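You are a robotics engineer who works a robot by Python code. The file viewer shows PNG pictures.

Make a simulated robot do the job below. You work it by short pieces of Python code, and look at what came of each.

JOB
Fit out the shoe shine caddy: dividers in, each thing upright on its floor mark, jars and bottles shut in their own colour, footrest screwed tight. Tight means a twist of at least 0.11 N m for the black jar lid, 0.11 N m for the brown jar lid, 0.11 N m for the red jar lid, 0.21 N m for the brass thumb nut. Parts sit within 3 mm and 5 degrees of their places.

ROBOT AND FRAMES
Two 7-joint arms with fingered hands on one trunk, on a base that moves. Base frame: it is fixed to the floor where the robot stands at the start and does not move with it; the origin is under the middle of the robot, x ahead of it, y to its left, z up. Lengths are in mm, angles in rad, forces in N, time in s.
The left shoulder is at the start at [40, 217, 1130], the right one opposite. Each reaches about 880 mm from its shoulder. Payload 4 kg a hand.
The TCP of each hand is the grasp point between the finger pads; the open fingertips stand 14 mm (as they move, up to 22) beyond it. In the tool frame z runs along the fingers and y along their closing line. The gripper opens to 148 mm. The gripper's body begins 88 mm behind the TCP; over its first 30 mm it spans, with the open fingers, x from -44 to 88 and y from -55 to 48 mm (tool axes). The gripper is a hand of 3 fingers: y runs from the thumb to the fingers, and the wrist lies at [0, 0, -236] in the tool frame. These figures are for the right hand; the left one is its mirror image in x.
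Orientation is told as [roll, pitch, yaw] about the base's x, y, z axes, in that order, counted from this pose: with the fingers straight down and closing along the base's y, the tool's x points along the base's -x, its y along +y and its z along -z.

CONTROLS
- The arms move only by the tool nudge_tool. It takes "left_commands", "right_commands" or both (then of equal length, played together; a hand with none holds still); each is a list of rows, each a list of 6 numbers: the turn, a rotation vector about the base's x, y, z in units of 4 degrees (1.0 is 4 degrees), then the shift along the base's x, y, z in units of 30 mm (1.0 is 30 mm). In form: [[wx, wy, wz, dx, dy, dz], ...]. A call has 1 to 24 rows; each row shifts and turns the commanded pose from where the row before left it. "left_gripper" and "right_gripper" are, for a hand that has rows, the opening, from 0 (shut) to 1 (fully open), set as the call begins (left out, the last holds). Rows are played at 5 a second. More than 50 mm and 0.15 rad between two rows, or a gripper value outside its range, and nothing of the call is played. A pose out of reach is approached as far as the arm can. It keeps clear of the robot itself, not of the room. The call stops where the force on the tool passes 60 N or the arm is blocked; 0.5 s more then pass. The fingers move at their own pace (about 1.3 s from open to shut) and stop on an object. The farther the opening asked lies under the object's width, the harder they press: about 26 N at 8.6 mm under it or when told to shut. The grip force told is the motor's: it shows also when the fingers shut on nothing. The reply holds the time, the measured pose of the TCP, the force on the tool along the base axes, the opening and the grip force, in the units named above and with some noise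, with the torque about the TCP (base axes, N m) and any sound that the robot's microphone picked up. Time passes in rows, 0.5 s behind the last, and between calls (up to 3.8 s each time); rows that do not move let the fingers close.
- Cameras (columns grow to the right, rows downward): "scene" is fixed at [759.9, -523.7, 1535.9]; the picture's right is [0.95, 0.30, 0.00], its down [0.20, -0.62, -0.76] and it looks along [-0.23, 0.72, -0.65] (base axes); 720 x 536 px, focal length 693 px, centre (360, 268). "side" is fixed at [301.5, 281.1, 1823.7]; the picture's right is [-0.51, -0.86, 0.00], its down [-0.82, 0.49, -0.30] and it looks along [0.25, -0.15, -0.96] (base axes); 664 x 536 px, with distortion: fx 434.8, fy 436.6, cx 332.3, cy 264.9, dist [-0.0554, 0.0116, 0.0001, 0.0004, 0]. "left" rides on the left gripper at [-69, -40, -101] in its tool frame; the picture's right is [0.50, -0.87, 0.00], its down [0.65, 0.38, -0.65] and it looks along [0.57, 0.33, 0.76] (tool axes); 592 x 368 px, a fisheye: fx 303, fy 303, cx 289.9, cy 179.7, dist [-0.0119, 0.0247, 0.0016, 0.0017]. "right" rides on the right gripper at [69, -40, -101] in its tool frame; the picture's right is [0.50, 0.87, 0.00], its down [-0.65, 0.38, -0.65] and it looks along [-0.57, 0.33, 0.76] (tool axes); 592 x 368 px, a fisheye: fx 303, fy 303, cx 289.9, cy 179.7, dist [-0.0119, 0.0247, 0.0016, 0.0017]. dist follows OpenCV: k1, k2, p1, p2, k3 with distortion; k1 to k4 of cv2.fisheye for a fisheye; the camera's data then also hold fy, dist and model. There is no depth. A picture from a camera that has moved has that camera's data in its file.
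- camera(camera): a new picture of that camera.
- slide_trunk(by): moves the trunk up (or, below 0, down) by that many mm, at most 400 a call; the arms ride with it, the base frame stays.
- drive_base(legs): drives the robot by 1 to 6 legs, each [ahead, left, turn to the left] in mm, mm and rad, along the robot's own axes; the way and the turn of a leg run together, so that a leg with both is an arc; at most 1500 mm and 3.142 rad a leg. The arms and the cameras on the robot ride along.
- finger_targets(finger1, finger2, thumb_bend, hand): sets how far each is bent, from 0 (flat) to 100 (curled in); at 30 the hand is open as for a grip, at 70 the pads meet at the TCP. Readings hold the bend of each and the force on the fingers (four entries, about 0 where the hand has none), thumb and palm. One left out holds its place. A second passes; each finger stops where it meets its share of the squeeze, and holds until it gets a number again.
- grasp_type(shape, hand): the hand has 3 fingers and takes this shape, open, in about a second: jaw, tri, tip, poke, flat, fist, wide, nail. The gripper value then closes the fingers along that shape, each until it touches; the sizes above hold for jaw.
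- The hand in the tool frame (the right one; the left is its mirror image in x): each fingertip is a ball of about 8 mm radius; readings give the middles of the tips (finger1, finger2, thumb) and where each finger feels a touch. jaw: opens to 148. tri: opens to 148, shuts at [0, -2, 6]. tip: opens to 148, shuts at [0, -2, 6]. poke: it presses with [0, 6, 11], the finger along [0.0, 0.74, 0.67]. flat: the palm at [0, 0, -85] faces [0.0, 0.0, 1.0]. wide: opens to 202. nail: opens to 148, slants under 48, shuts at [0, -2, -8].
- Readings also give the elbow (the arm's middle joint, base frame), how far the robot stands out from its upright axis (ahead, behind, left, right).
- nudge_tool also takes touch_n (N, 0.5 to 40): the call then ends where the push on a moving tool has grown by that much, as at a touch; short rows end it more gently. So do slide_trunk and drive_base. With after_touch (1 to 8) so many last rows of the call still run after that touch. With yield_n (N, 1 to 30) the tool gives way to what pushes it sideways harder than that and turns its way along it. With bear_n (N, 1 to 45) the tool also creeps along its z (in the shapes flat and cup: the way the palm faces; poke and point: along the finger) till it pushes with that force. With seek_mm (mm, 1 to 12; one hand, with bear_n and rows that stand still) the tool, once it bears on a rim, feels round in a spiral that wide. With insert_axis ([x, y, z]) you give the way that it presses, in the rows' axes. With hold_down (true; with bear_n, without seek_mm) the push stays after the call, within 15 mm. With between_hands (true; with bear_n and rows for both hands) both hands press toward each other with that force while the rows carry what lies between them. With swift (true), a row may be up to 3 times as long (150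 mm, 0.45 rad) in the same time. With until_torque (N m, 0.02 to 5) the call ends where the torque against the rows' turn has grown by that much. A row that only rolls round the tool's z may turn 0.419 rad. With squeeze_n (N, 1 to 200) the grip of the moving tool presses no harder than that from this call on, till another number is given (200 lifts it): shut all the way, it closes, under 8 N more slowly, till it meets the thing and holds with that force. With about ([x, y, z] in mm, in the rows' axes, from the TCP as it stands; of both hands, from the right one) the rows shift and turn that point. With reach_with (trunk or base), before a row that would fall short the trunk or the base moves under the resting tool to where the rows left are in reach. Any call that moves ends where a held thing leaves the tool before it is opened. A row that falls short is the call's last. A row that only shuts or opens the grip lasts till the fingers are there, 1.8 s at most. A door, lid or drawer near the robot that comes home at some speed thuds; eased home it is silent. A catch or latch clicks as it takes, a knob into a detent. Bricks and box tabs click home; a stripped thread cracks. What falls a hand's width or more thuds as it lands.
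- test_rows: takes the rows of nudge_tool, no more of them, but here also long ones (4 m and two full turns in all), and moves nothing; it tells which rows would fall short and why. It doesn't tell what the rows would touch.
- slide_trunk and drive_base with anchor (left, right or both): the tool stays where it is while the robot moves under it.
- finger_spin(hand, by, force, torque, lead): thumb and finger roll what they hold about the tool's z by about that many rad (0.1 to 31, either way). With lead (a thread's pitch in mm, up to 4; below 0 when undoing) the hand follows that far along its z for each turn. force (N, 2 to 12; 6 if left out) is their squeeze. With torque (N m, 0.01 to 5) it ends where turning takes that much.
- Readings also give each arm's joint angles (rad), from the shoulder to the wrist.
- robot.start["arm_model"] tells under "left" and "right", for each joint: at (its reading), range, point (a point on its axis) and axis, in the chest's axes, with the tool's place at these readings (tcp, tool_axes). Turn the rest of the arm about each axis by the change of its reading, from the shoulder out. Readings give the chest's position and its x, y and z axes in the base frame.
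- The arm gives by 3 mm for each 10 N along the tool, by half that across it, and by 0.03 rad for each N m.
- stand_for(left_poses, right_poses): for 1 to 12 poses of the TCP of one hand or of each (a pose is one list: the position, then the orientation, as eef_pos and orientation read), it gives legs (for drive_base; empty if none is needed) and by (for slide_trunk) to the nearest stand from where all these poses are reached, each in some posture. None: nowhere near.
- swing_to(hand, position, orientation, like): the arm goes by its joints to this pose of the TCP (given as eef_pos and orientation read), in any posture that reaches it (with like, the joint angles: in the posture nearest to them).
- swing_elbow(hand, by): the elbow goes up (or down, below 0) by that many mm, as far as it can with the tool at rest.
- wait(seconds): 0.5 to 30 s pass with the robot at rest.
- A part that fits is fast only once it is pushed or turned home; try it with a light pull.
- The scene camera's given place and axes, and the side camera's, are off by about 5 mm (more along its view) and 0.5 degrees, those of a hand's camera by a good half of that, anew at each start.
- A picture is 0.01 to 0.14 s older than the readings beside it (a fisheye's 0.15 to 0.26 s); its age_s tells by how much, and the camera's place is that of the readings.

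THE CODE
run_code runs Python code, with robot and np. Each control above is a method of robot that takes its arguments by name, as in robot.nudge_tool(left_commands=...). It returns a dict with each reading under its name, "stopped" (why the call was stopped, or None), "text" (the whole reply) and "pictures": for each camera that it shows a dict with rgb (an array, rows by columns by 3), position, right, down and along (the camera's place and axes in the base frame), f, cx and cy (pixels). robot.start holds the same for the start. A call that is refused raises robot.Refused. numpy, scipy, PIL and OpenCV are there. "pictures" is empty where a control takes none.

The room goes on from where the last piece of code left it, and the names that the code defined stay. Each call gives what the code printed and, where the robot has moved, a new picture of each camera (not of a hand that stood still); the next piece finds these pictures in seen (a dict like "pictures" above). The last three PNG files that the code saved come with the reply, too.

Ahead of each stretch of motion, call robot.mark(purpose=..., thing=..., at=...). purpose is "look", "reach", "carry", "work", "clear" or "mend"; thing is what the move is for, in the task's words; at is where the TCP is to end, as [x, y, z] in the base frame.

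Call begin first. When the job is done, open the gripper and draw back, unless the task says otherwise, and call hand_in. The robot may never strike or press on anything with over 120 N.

Request:
begin()

```text
The code runs in /workdir/runs/start0.
time: 0.0
left_eef_pos: [433.4, 447.5, 1076.3]
left_orientation: [-0.002, 0.001, 0.001]
left_ft_force: [-0.3, -0.5, 0.5]
left_wrist_torque: [-0.05, -0.02, -0.01]
left_gripper_width: 148.0
left_finger_force: 0.1
left_shape: jaw
left_bend: [30.0, 30.0, 30.0]
left_finger forces: [0.0, 0.0, 0.0, 0.0, 0.0, 0.1]
left_fingertips: [[-71.7, 41.3, 6.4], [71.3, 41.1, 6.3], [-0.3, -82.3, 6.2]]
left_joint angles: [-0.339, 2.353, 0.176, 1.634, -1.295, 1.564, -1.857]
left_elbow: [156.5, 472.6, 1363.7]
right_eef_pos: [381.3, -30.5, 1105.2]
right_orientation: [0.001, 0.003, 0.0]
right_ft_force: [-0.6, 0.2, -0.5]
right_wrist_torque: [0.0, -0.02, 0.0]
right_gripper_width: 148.0
right_finger_force: 0.1
right_shape: jaw
right_bend: [30.0, 30.0, 30.0]
right_finger forces: [0.0, 0.0, 0.2, 0.0, 0.1, 0.1]
right_fingertips: [[71.1, 41.1, 6.0], [-71.0, 41.0, 5.6], [0.2, -82.1, 6.0]]
right_joint angles: [1.929, 0.309, -1.3, 1.857, -1.96, 2.292, 2.388]
right_elbow: [373.8, -300.2, 1262.4]
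trunk travel left (down, up): [-300.0, 206.0]
robot x, y, heading: [-1.8, -2.6, 0.0]
stands out: [528.0, 276.0, 547.0, 361.0]
chest position: [3.9, 1.3, 1128.4]
chest axes: [[1.0, 0.0, -0.004], [0.0, 1.0, -0.0015], [0.004, 0.0015, 1.0]]
at 0 s; pictures: scene, right, left, side
```

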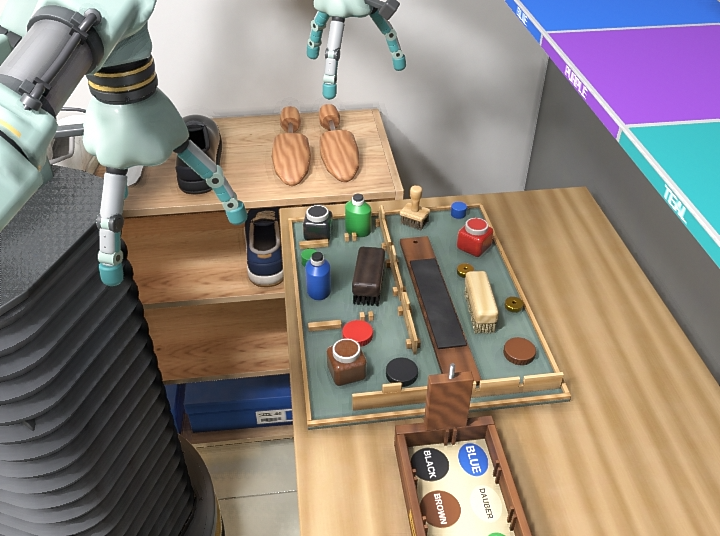

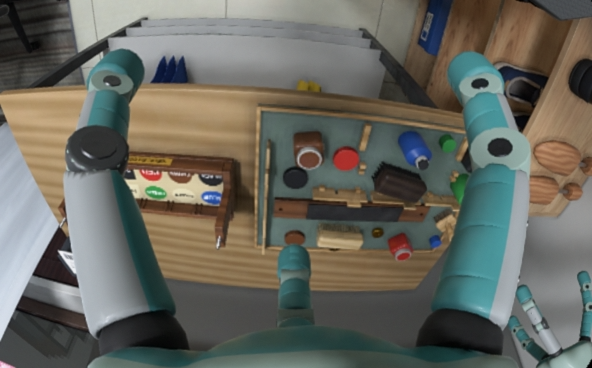

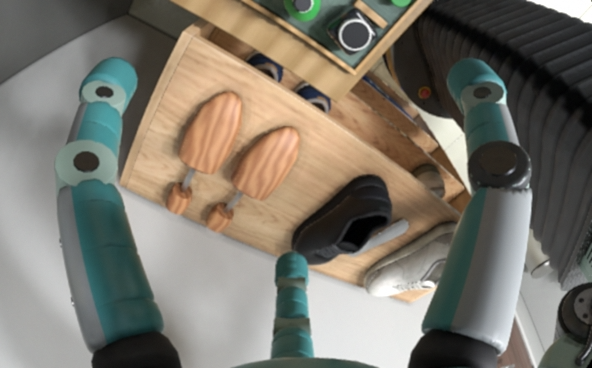

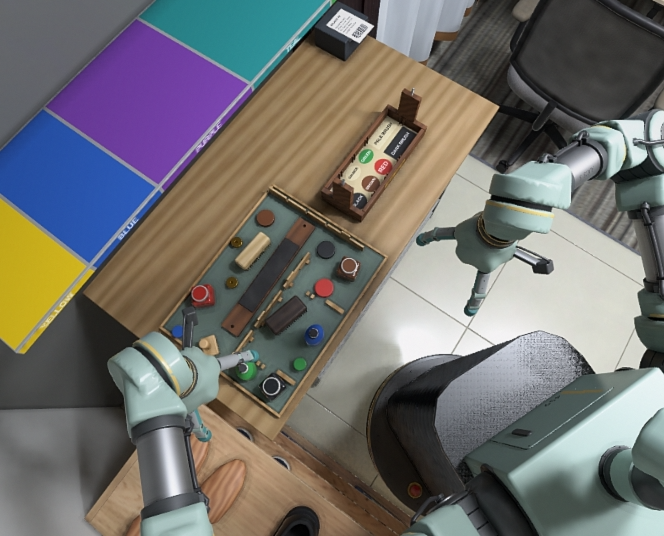

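```python
import numpy as np, cv2
from PIL import Image
print(robot.start.keys())
P0 = robot.start['pictures']
for k,v in P0.items():
    print(k, {kk:(vv if kk!='rgb' else vv.shape) for kk,vv in v.items()})
def crop(img, box, s, name):
    x0,y0,x1,y1=box
    im=cv2.resize(img[y0:y1,x0:x1],None,fx=s,fy=s,interpolation=cv2.INTER_CUBIC)
    Image.fromarray(im).save(name)
crop(P0['scene']['rgb'],(270,170,590,450),4,'a.png')
crop(P0['side']['rgb'],(150,170,400,430),5,'b.png')
crop(P0['side']['rgb'],(300,75,450,235),7,'c.png')
print(robot.start['arm_model'])
print([m for m in dir(robot) if not m.startswith('_')])
```

```text
dict_keys(['stopped', 'text', 'time', 'left_eef_pos', 'left_orientation', 'left_ft_force', 'left_wrist_torque', 'left_gripper_width', 'left_finger_force', 'left_shape', 'left_bend', 'left_finger forces', 'left_fingertips', 'left_joint angles', 'left_elbow', 'right_eef_pos', 'right_orientation', 'right_ft_force', 'right_wrist_torque', 'right_gripper_width', 'right_finger_force', 'right_shape', 'right_bend', 'right_finger forces', 'right_fingertips', 'right_joint angles', 'right_elbow', 'trunk travel left (down, up)', 'robot x, y, heading', 'stands out', 'chest position', 'chest axes', 'pictures', 'arm_model'])
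scene {'position': array([ 759.9, -523.7, 1535.9]), 'right': array([0.9534, 0.3017, 0.    ]), 'down': array([ 0.1971, -0.6228, -0.7571]), 'along': array([-0.2285,  0.7218, -0.6533]), 'f': 693.4, 'cx': 360.0, 'cy': 268.0, 'age_s': 0.047, 'rgb': (536, 720, 3)}
right {'position': array([ 312.8,  -71. , 1206.5]), 'right': array([-0.4998,  0.8661, -0.0009]), 'down': array([0.6563, 0.3795, 0.6521]), 'along': array([ 0.5651,  0.3254, -0.7581]), 'f': 303.0, 'cx': 289.9, 'cy': 179.7, 'fy': 303.0, 'dist': array([-0.0119,  0.0247,  0.0016,  0.0017]), 'model': 'fisheye', 'age_s': 0.219, 'rgb': (368, 592, 3)}
left {'position': array([ 501.6,  408.8, 1178.3]), 'right': array([-0.5001, -0.866 ,  0.0009]), 'down': array([-0.6547,  0.3788,  0.6541]), 'along': array([-0.5668,  0.3265, -0.7564]), 'f': 303.0, 'cx': 289.9, 'cy': 179.7, 'fy': 303.0, 'dist': array([-0.0119,  0.0247,  0.0016,  0.0017]), 'model': 'fisheye', 'age_s': 0.238, 'rgb': (368, 592, 3)}
side {'position': array([ 301.5,  281.1, 1823.7]), 'right': array([-0.5125, -0.8587,  0.    ]), 'down': array([-0.8203,  0.4896, -0.2956]), 'along': array([ 0.2538, -0.1515, -0.9553]), 'f': 434.8, 'cx': 332.3, 'cy': 264.9, 'fy': 436.6, 'dist': array([-0.0554,  0.0116,  0.0001,  0.0004,  0.    ]), 'model': 'radial', 'age_s': 0.027, 'rgb': (536, 664, 3)}
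{'left': {'at': [-0.33912, 2.35358, 0.17541, 1.63345, -1.29591, 1.56434, -1.85773], 'range': [[-1.15192, 2.96706], [-0.40143, 2.56563], [-2.56563, 2.56563], [0.03491, 2.51327], [-2.86234, 2.86234], [-2.86234, 2.86234], [-3.00197, 3.00197]], 'point': [[35.5, 144.8, 1.2], [35.5, 214.9, 1.3], [61.0, 292.5, 74.4], [149.4, 469.8, 238.7], [243.0, 476.0, 236.2], [423.3, 444.5, 189.2], [423.7, 444.6, 134.2]], 'axis': [[0.0, -1.0, -0.0015], [0.9443, 0.0005, -0.329], [-0.232, -0.708, -0.667], [-0.0648, 0.6954, -0.7157], [-0.9542, 0.1668, 0.2485], [-0.2489, 0.8294, 0.5001], [-0.0072, -0.002, 1.0]], 'slides': [False, False, False, False, False, False, False], 'tcp': [425.0, 445.0, -46.4], 'tool_axes': [[-1.0, -0.0003, -0.0072], [-0.0003, 1.0, 0.002], [0.0072, 0.002, -1.0]]}, 'right': {'at': [1.92841, 0.30962, -1.29957, 1.85773, -1.96053, 2.29092, 2.38726], 'range': [[-1.15192, 2.96706], [-0.40143, 2.56563], [-2.56563, 2.56563], [0.03491, 2.51327], [-2.86234, 2.86234], [-2.86234, 2.86234], [-3.00197, 3.00197]], 'point': [[35.5, -148.1, 0.8], [35.5, -218.2, 0.6], [133.1, -251.6, 37.5], [366.3, -302.1, 134.3], [386.4, -217.2, 168.8], [371.4, -34.7, 215.3], [371.8, -34.6, 160.3]], 'axis': [[0.0, -1.0, -0.0015], [0.3538, 0.0014, -0.9353], [0.8908, -0.3052, 0.3365], [-0.4172, -0.2564, 0.8719], [-0.0796, 0.966, 0.2459], [-0.6277, 0.5941, -0.503], [0.0066, 0.0022, -1.0]], 'slides': [False, False, False, False, False, False, False], 'tcp': [373.0, -34.2, -20.4], 'tool_axes': [[-1.0, -0.0001, -0.0066], [-0.0001, 1.0, 0.0022], [0.0066, 0.0022, -1.0]]}}
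['Refused', 'start']
at 0 s; pictures: a.png, b.png, c.png
```

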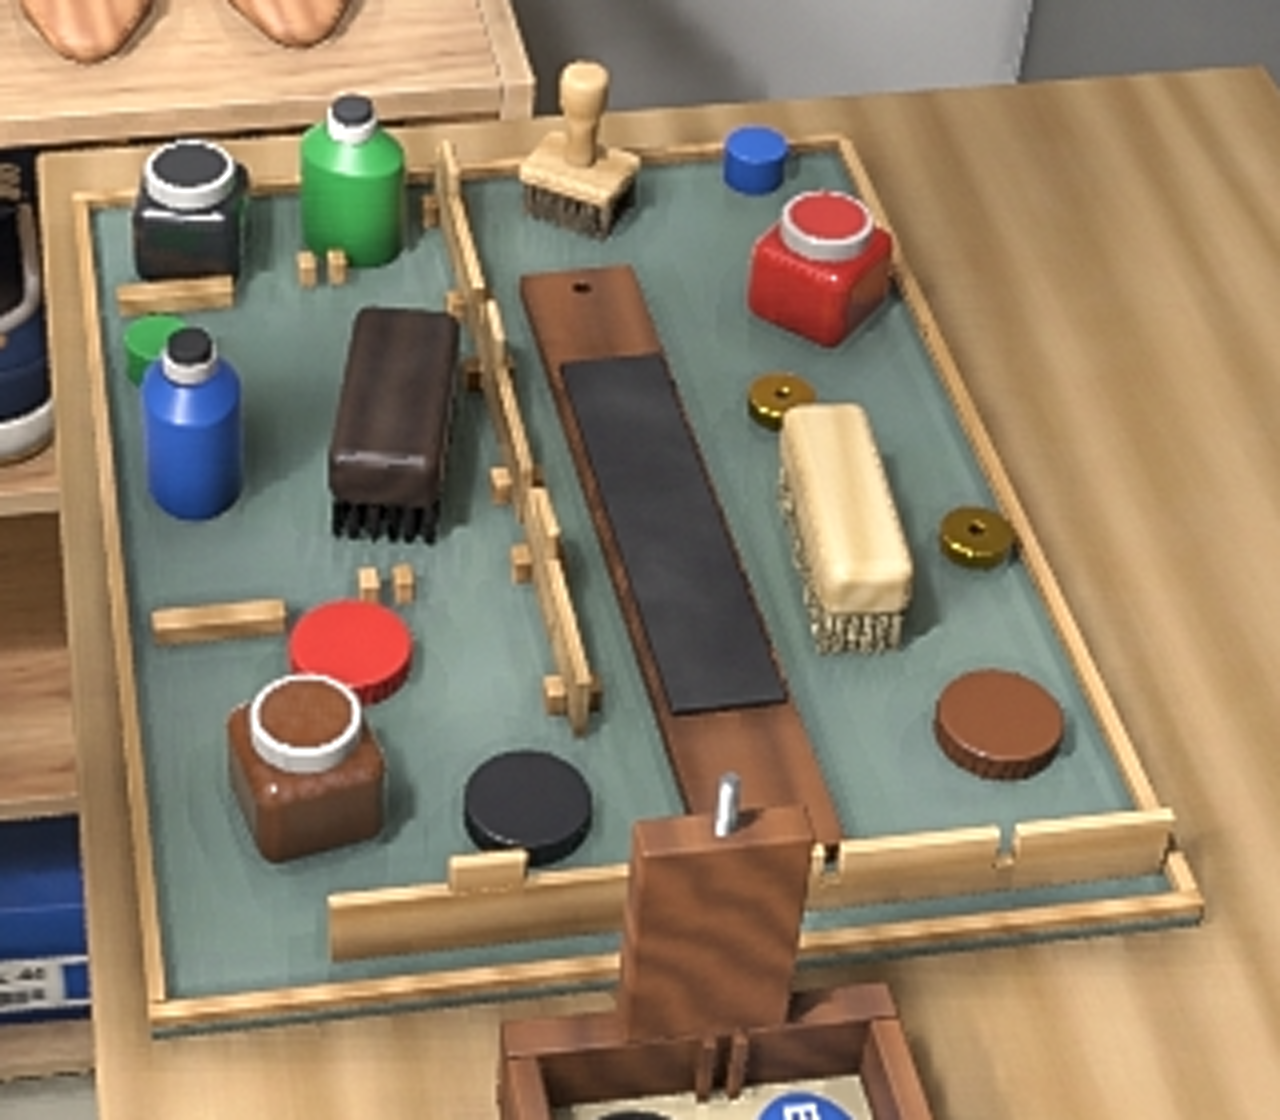

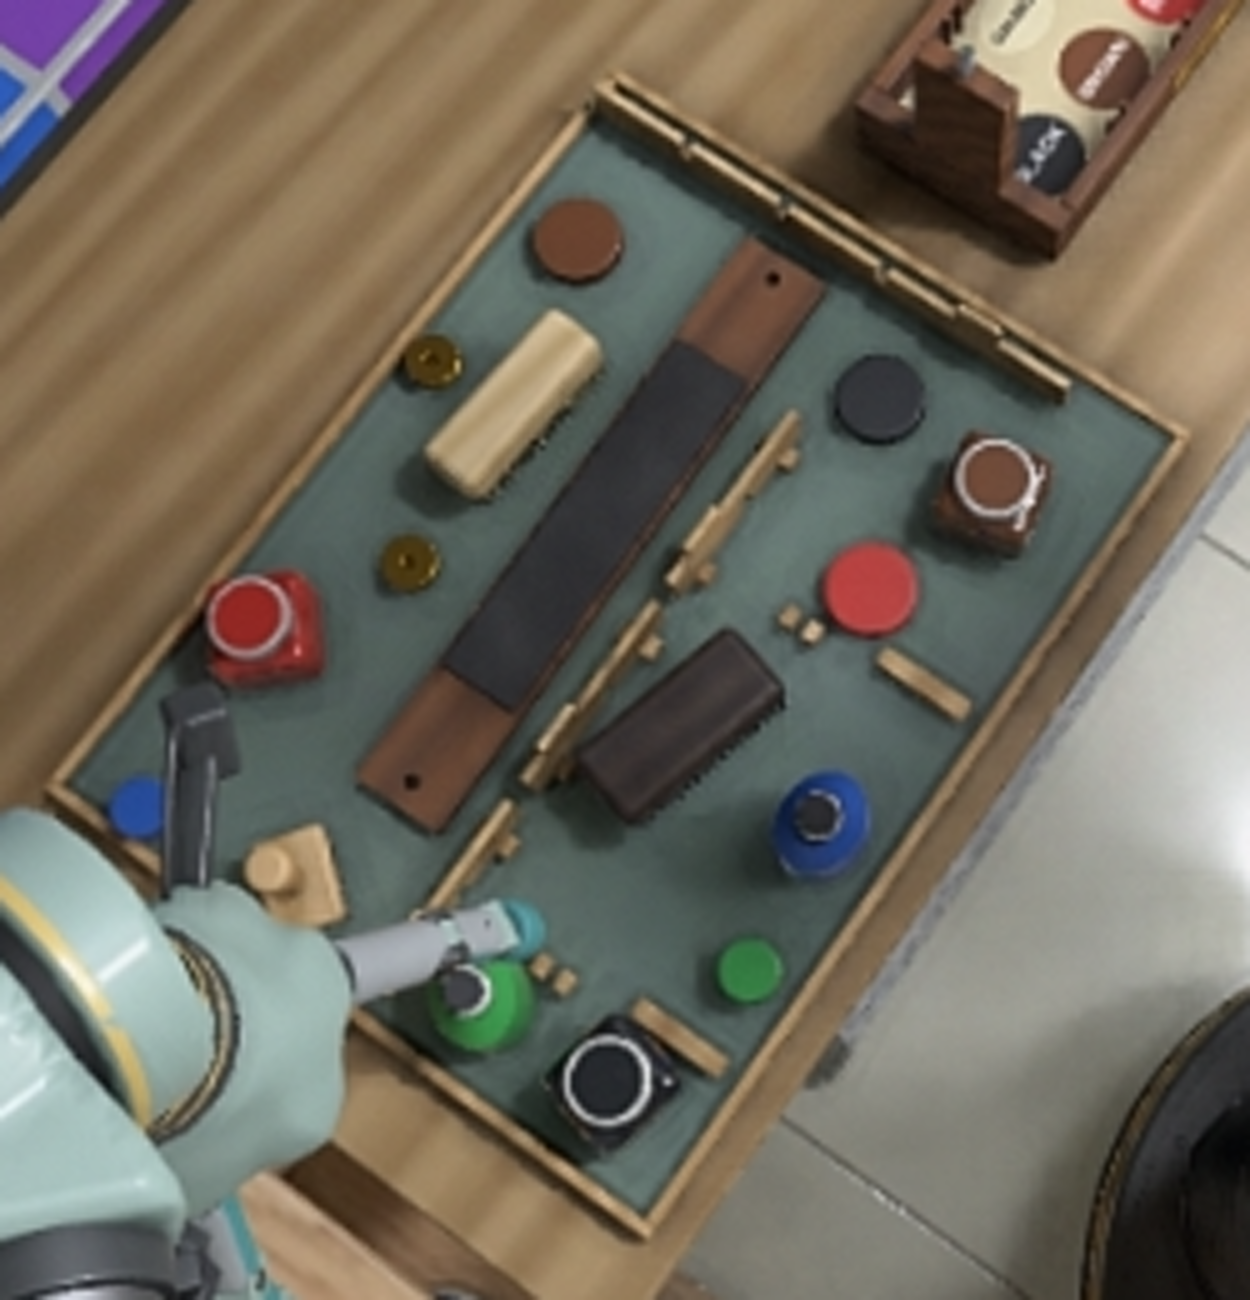

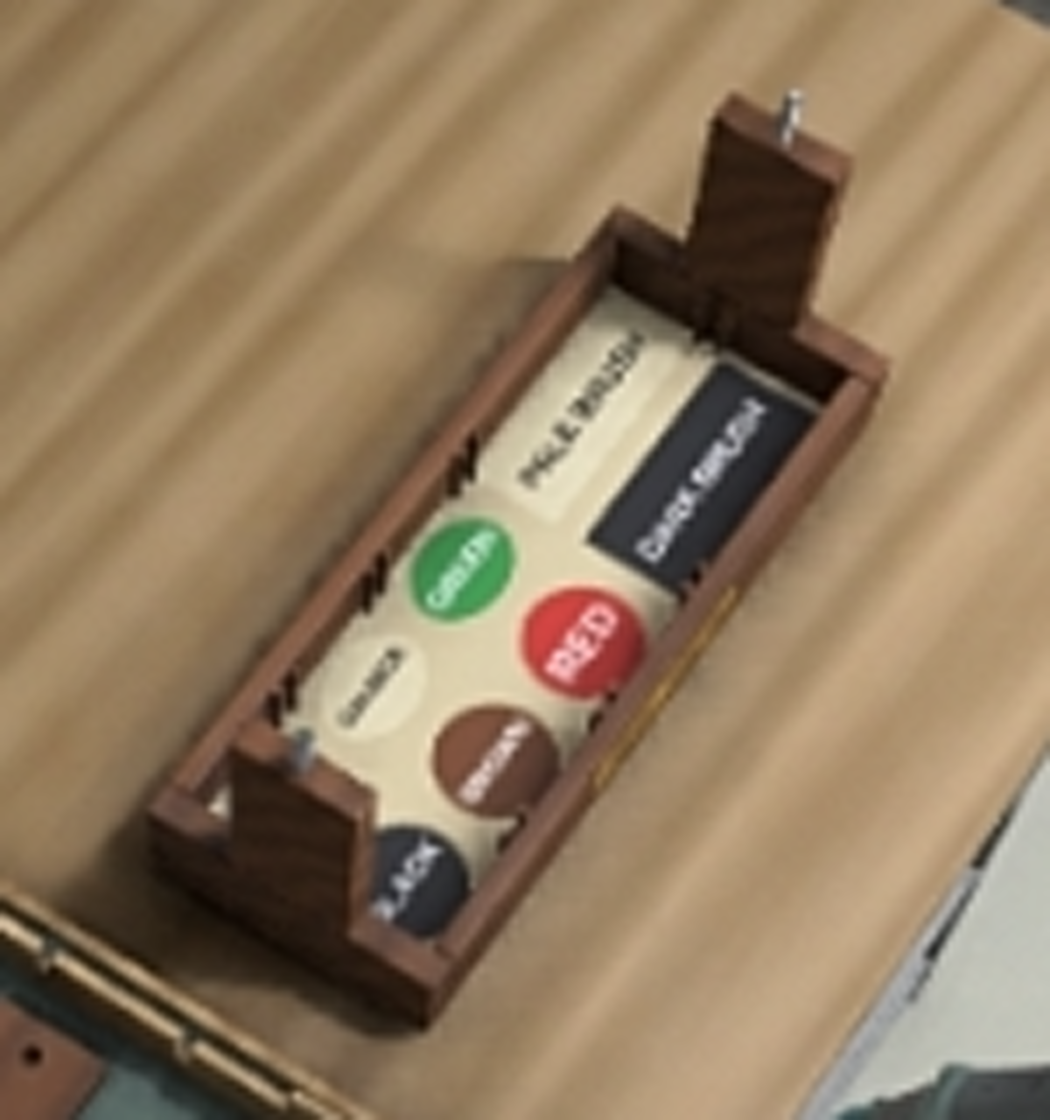

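```python
import numpy as np, cv2, time
from PIL import Image, ImageDraw
from scipy.spatial.transform import Rotation as Rot
from scipy.optimize import least_squares
np.set_printoptions(precision=2,suppress=True,linewidth=150)
def Rcam(c): return np.array([c['right'],c['down'],c['along']],float)
def proj(c,P):
    P=np.atleast_2d(np.array(P,float))
    q=(P-np.array(c['position']))@Rcam(c).T
    x=q[:,0]/q[:,2]; y=q[:,1]/q[:,2]
    m=c.get('model')
    if m=='fisheye':
        r=np.hypot(q[:,0],q[:,1]); th=np.arctan2(r,q[:,2]); k=c['dist']
        td=th*(1+k[0]*th**2+k[1]*th**4+k[2]*th**6+k[3]*th**8)
        s=td/np.maximum(r,1e-9); x=q[:,0]*s; y=q[:,1]*s
    elif m=='radial':
        k1,k2,p1,p2,k3=c['dist']; r2=x*x+y*y; f=1+k1*r2+k2*r2**2+k3*r2**3
        x,y=x*f+2*p1*x*y+p2*(r2+2*x*x), y*f+p1*(r2+2*y*y)+2*p2*x*y
    return np.stack([c['f']*x+c['cx'],c.get('fy',c['f'])*y+c['cy']],1)
def ray(c,uv):
    u,v=uv
    x=(u-c['cx'])/c['f']; y=(v-c['cy'])/c.get('fy',c['f'])
    m=c.get('model')
    if m=='fisheye':
        td=np.hypot(x,y); th=td; k=c['dist']
        for i in range(20):
            f=th*(1+k[0]*th**2+k[1]*th**4+k[2]*th**6+k[3]*th**8)-td
            th-=f/(1+3*k[0]*th**2+5*k[1]*th**4+7*k[2]*th**6+9*k[3]*th**8)
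        d=np.array([x/max(td,1e-9)*np.sin(th),y/max(td,1e-9)*np.sin(th),np.cos(th)])
    elif m=='radial':
        k1,k2,p1,p2,k3=c['dist']; x0,y0=x,y
        for i in range(20):
            r2=x*x+y*y; f=1+k1*r2+k2*r2**2+k3*r2**3
            x,y=(x0-2*p1*x*y-p2*(r2+2*x*x))/f,(y0-p1*(r2+2*y*y)-2*p2*x*y)/f
        d=np.array([x,y,1.])
    else: d=np.array([x,y,1.])
    d=d@Rcam(c); return np.array(c['position'],float), d/np.linalg.norm(d)
def onz(c,uv,z):
    o,d=ray(c,uv); return o+d*(z-o[2])/d[2]
def tri(*obs):
    A=np.zeros((3,3)); b=np.zeros(3); rs=[]
    for c,uv in obs:
        o,d=ray(c,uv); M=np.eye(3)-np.outer(d,d); A+=M; b+=M@o; rs.append((o,d))
    p=np.linalg.solve(A,b)
    return p,[round(float(np.linalg.norm(np.cross(p-o,d))),1) for o,d in rs]
def snap(name,n=6):
    cs=[robot.camera(camera=name)['pictures'][name] for i in range(n)]
    c=dict(cs[-1]); c['rgb']=np.mean([x['rgb'] for x in cs],0).round().astype(np.uint8)
    for k in ['position','right','down','along']:
        c[k]=np.mean([x[k] for x in cs],0)
    return c
def zoom(c,box,s,name,grid=10,pts=None,gamma=1.0,lines=None):
    x0,y0,x1,y1=box
    img=c['rgb'] if isinstance(c,dict) else c
    x0=max(x0,0);y0=max(y0,0);x1=min(x1,img.shape[1]);y1=min(y1,img.shape[0])
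    im=cv2.resize(img[y0:y1,x0:x1],None,fx=s,fy=s,interpolation=cv2.INTER_CUBIC)
    if gamma!=1: im=(255*(im/255.)**gamma).astype(np.uint8)
    im=Image.fromarray(im); d=ImageDraw.Draw(im)
    f=lambda u,v:((u-x0+.5)*s-.5,(v-y0+.5)*s-.5)
    if grid:
        for u in range((x0//grid+1)*grid,x1,grid):
            X=f(u,0)[0]; d.line([(X,0),(X,8)],fill=(255,255,0)); d.text((X-8,9),str(u),fill=(255,255,0))
            for v in range((y0//grid+1)*grid,y1,grid):
                Y=f(u,v)[1]; d.line([(X-1,Y),(X+1,Y)],fill=(0,255,255)); d.line([(X,Y-1),(X,Y+1)],fill=(0,255,255))
        for v in range((y0//grid+1)*grid,y1,grid):
            Y=f(0,v)[1]; d.line([(0,Y),(8,Y)],fill=(255,255,0)); d.text((10,Y-5),str(v),fill=(255,255,0))
    if pts is not None:
        for u,v in proj(c,pts):
            X,Y=f(u,v); d.ellipse([X-2,Y-2,X+2,Y+2],outline=(255,0,255))
    if lines is not None:
        for L in lines:
            L=np.array(L,float)
            LL=np.concatenate([np.linspace(L[i],L[i+1],6) for i in range(len(L)-1)])
            d.line([f(u,v) for u,v in proj(c,LL)],fill=(255,0,255))
    im.save(name)
r=robot.camera(camera='scene'); print(r['text'])
S0=snap('scene',8); D0=snap('side',8); R0=snap('right',8); L0=snap('left',4)
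print(robot.camera(camera='scene').get('time'))
zoom(S0,(275,175,435,315),8,'a.png')
zoom(S0,(400,175,560,315),8,'b.png')
zoom(R0,(230,90,490,280),5,'c.png')
```

```text
taken
None
at 0 s; pictures: a.png, b.png, c.png
```

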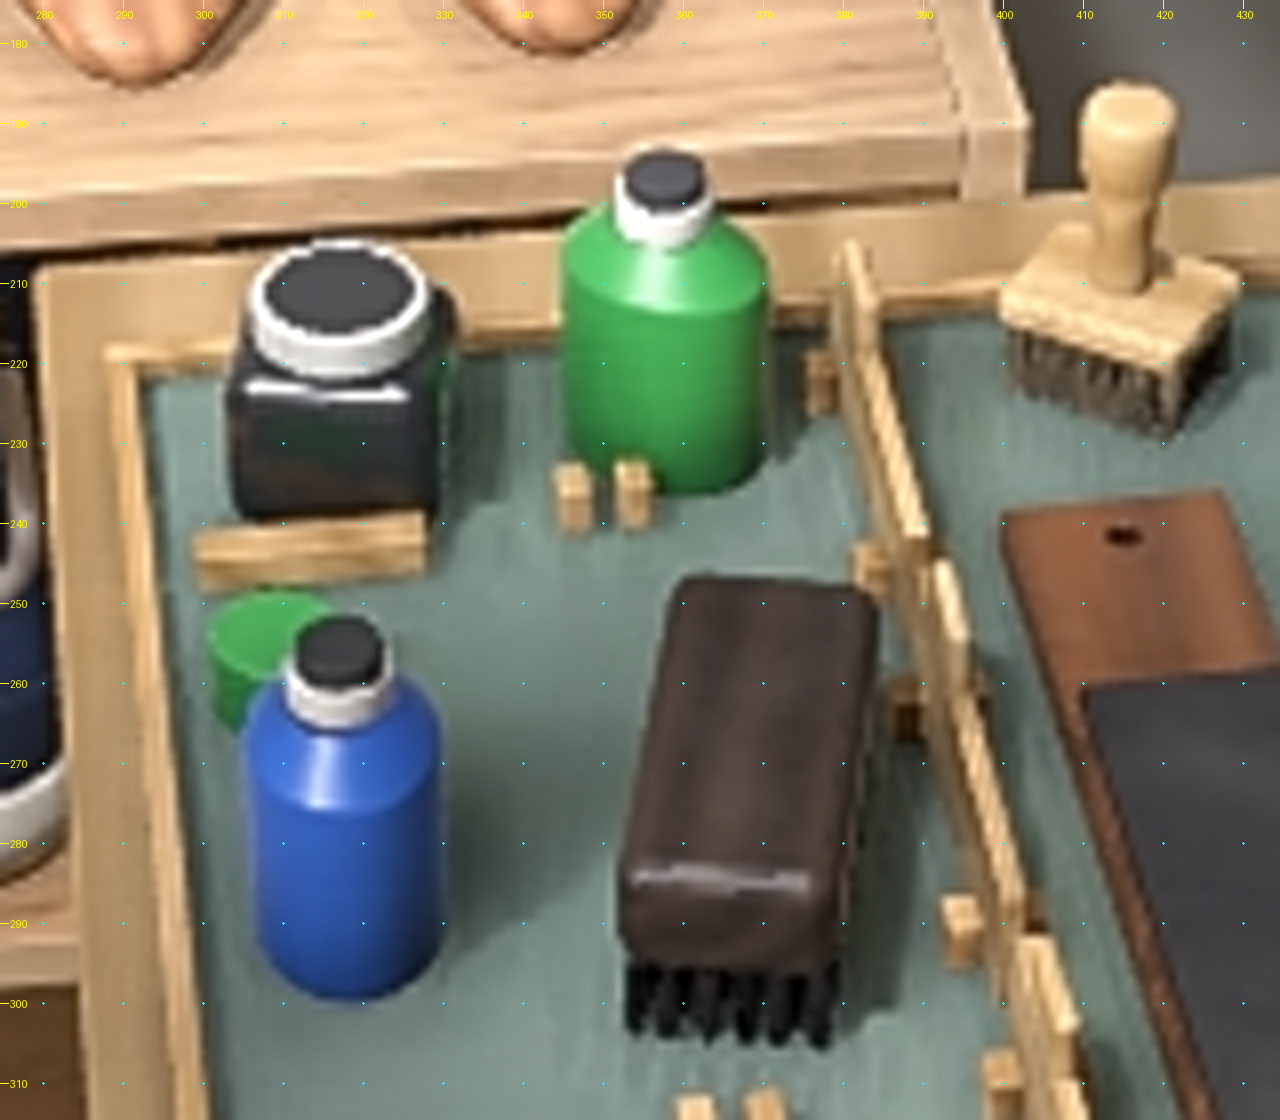

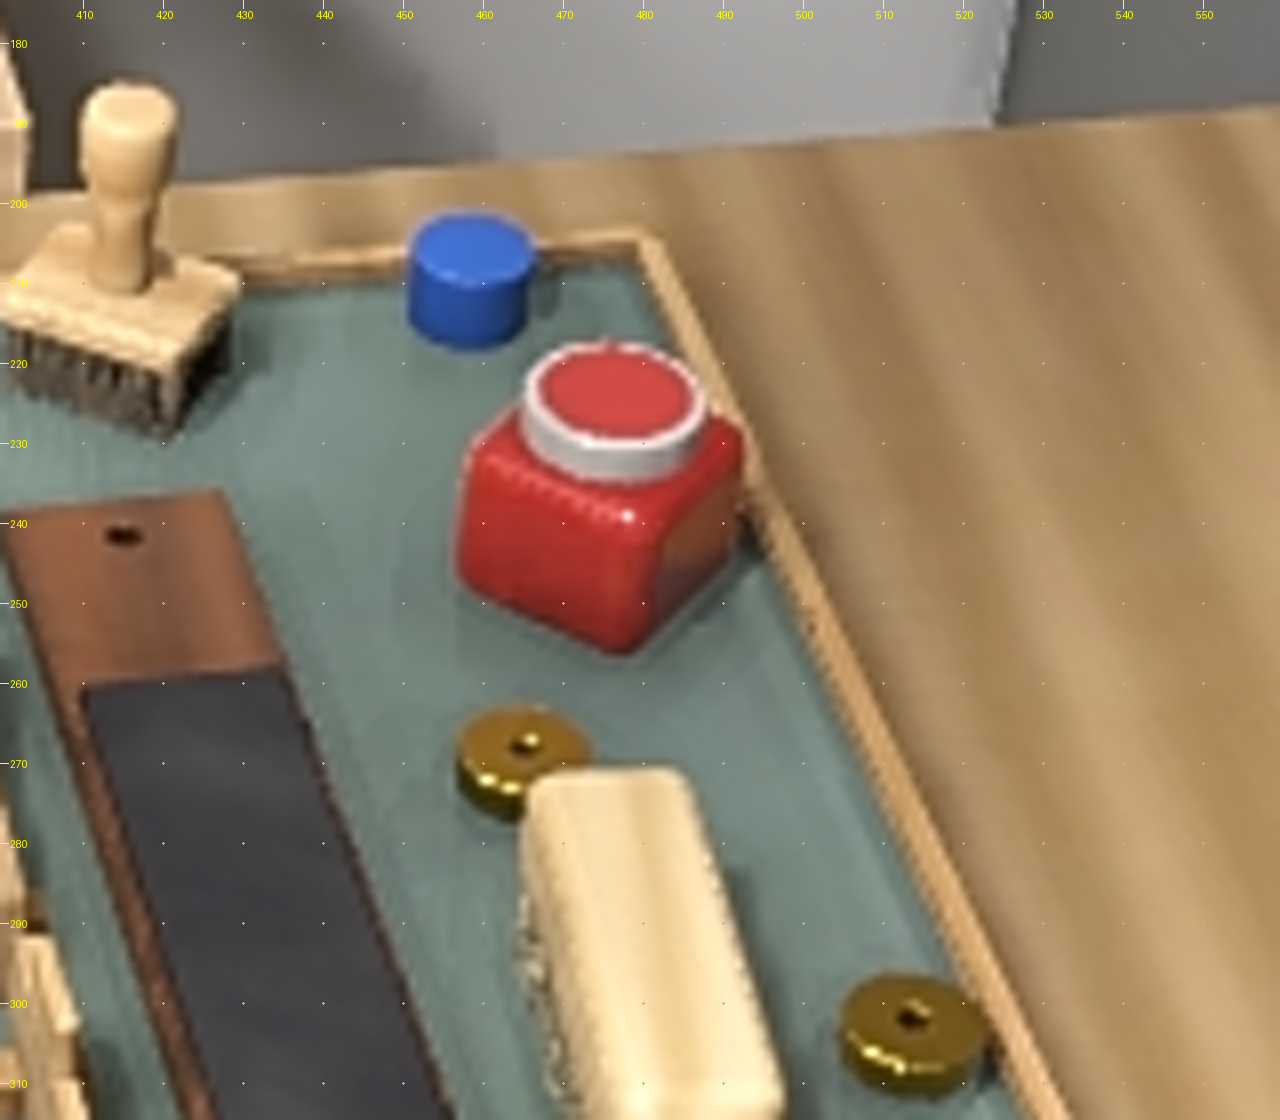

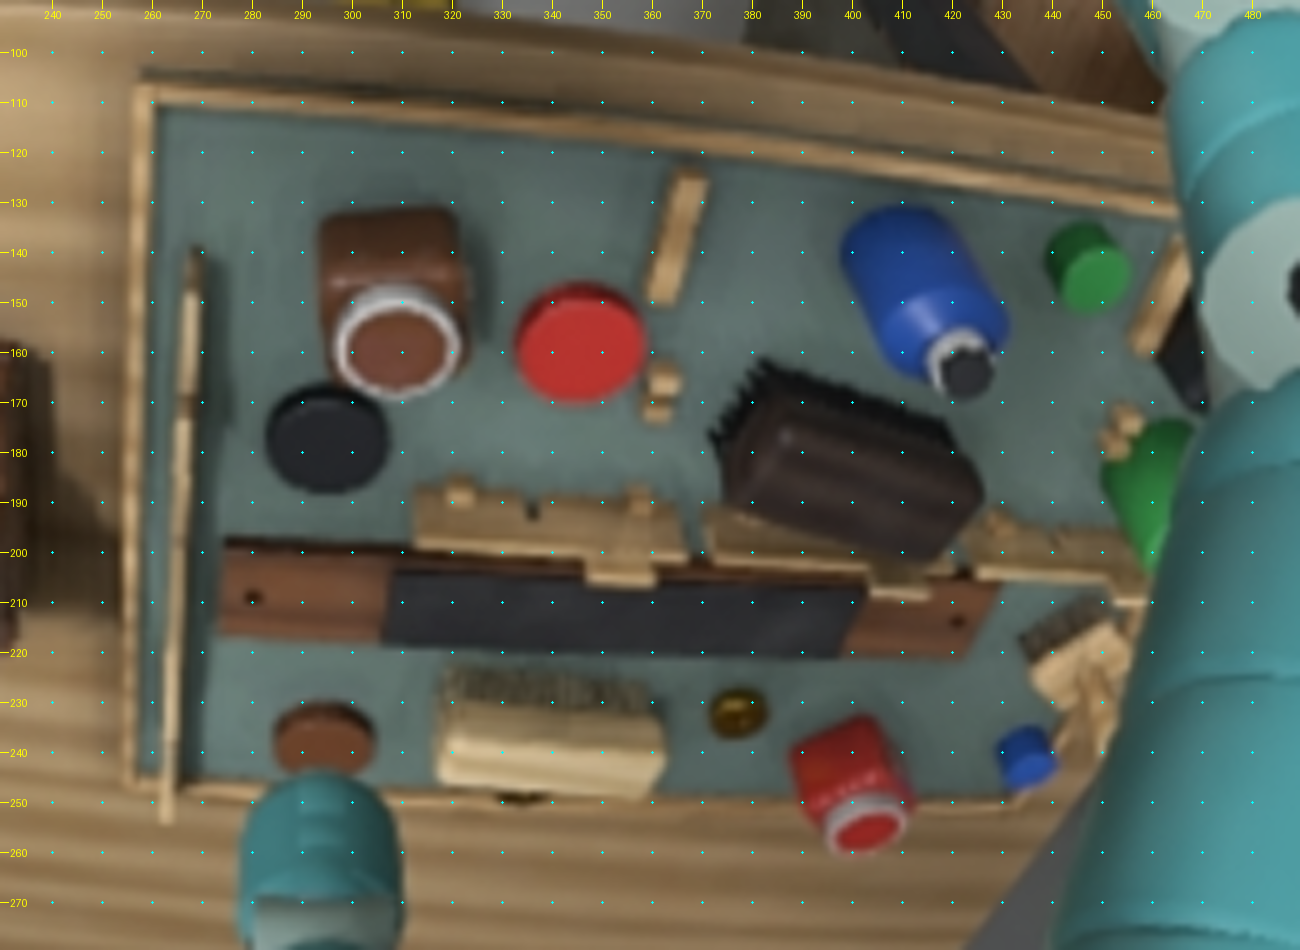

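```python
zoom(S0,(295,285,455,435),8,'a.png')
zoom(S0,(420,285,580,435),8,'b.png')
zoom(S0,(385,355,545,536),7,'c.png')
```

```text
at 0 s; pictures: a.png, b.png, c.png
```

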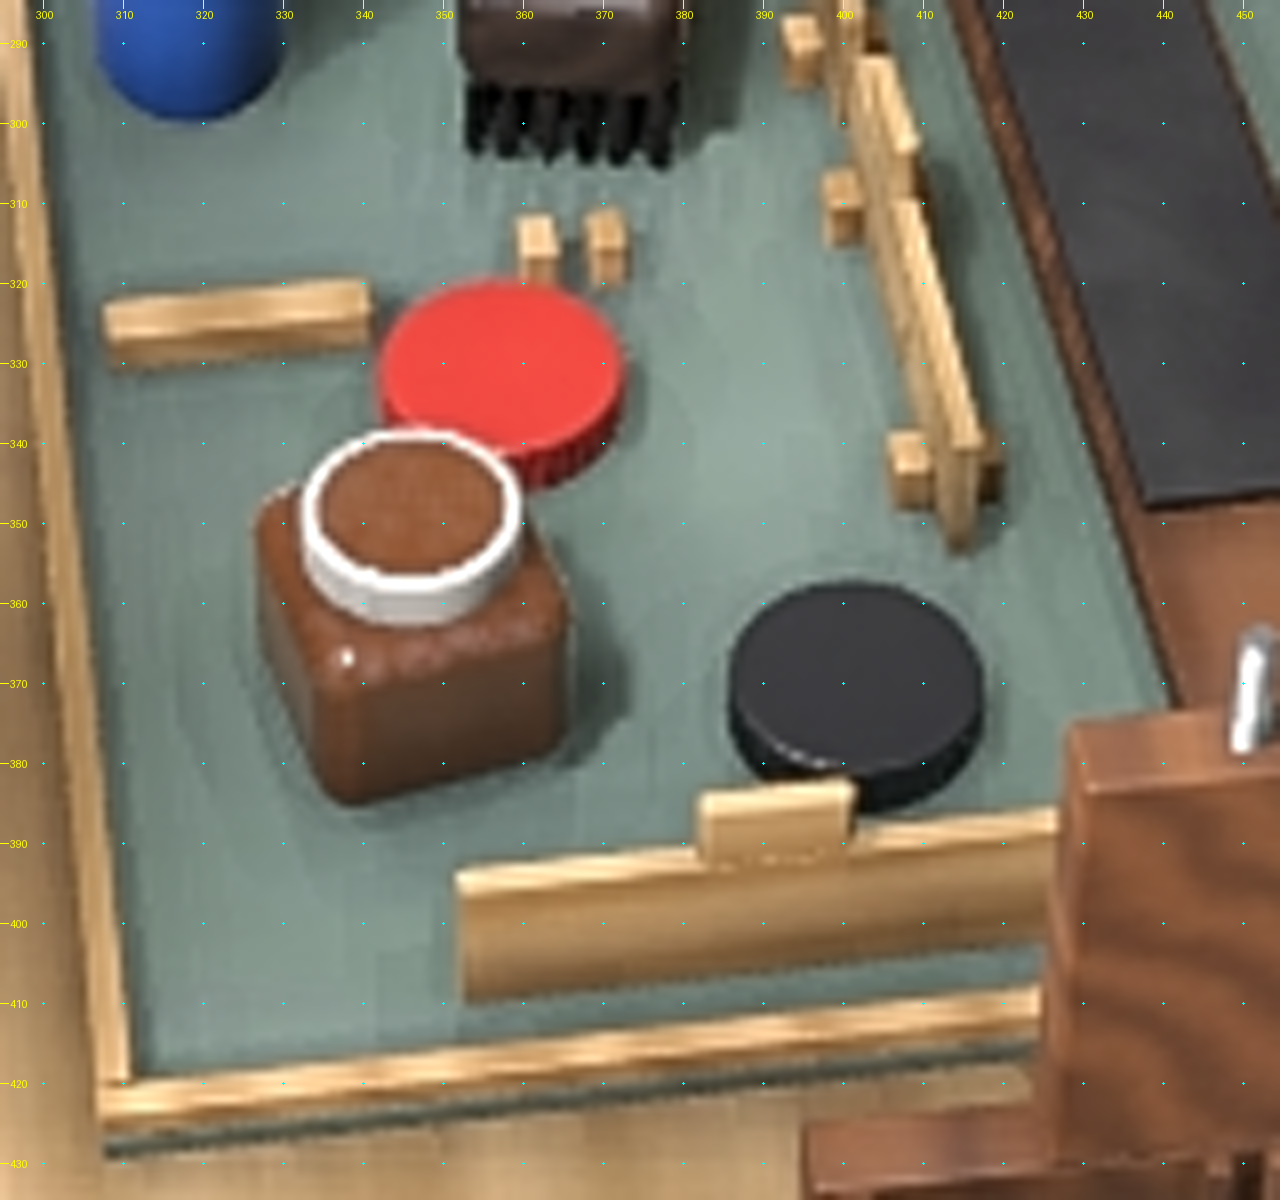

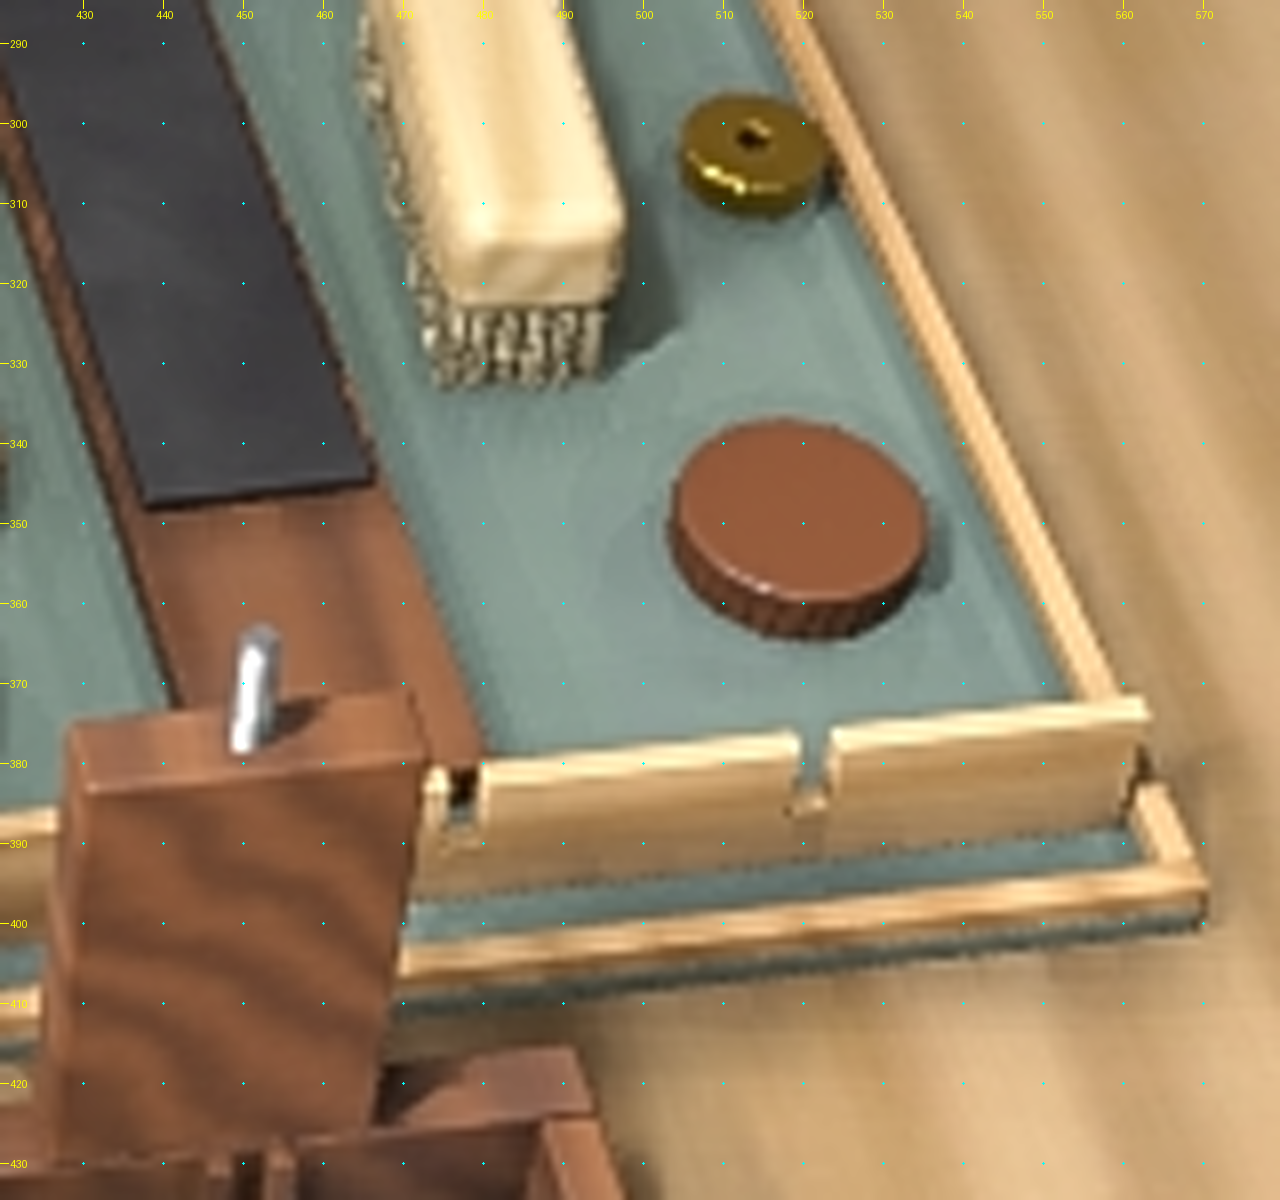

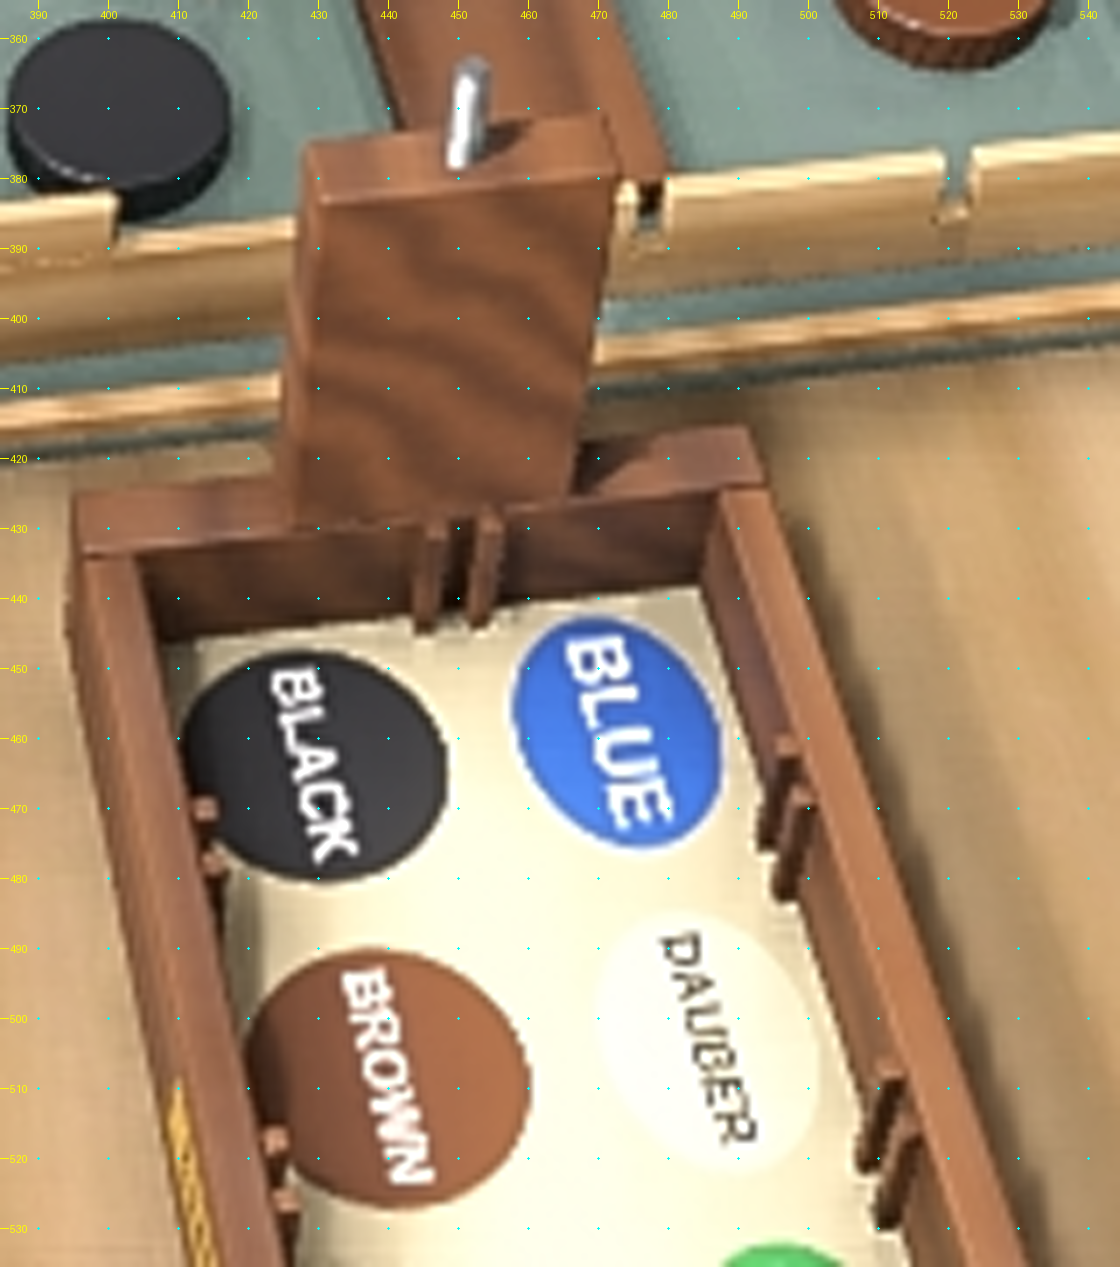

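```python
zoom(D0,(250,175,400,325),8,'a.png')
zoom(D0,(150,265,350,430),6,'b.png')
zoom(D0,(310,80,440,230),8,'c.png')
```

```text
at 0 s; pictures: a.png, b.png, c.png
```

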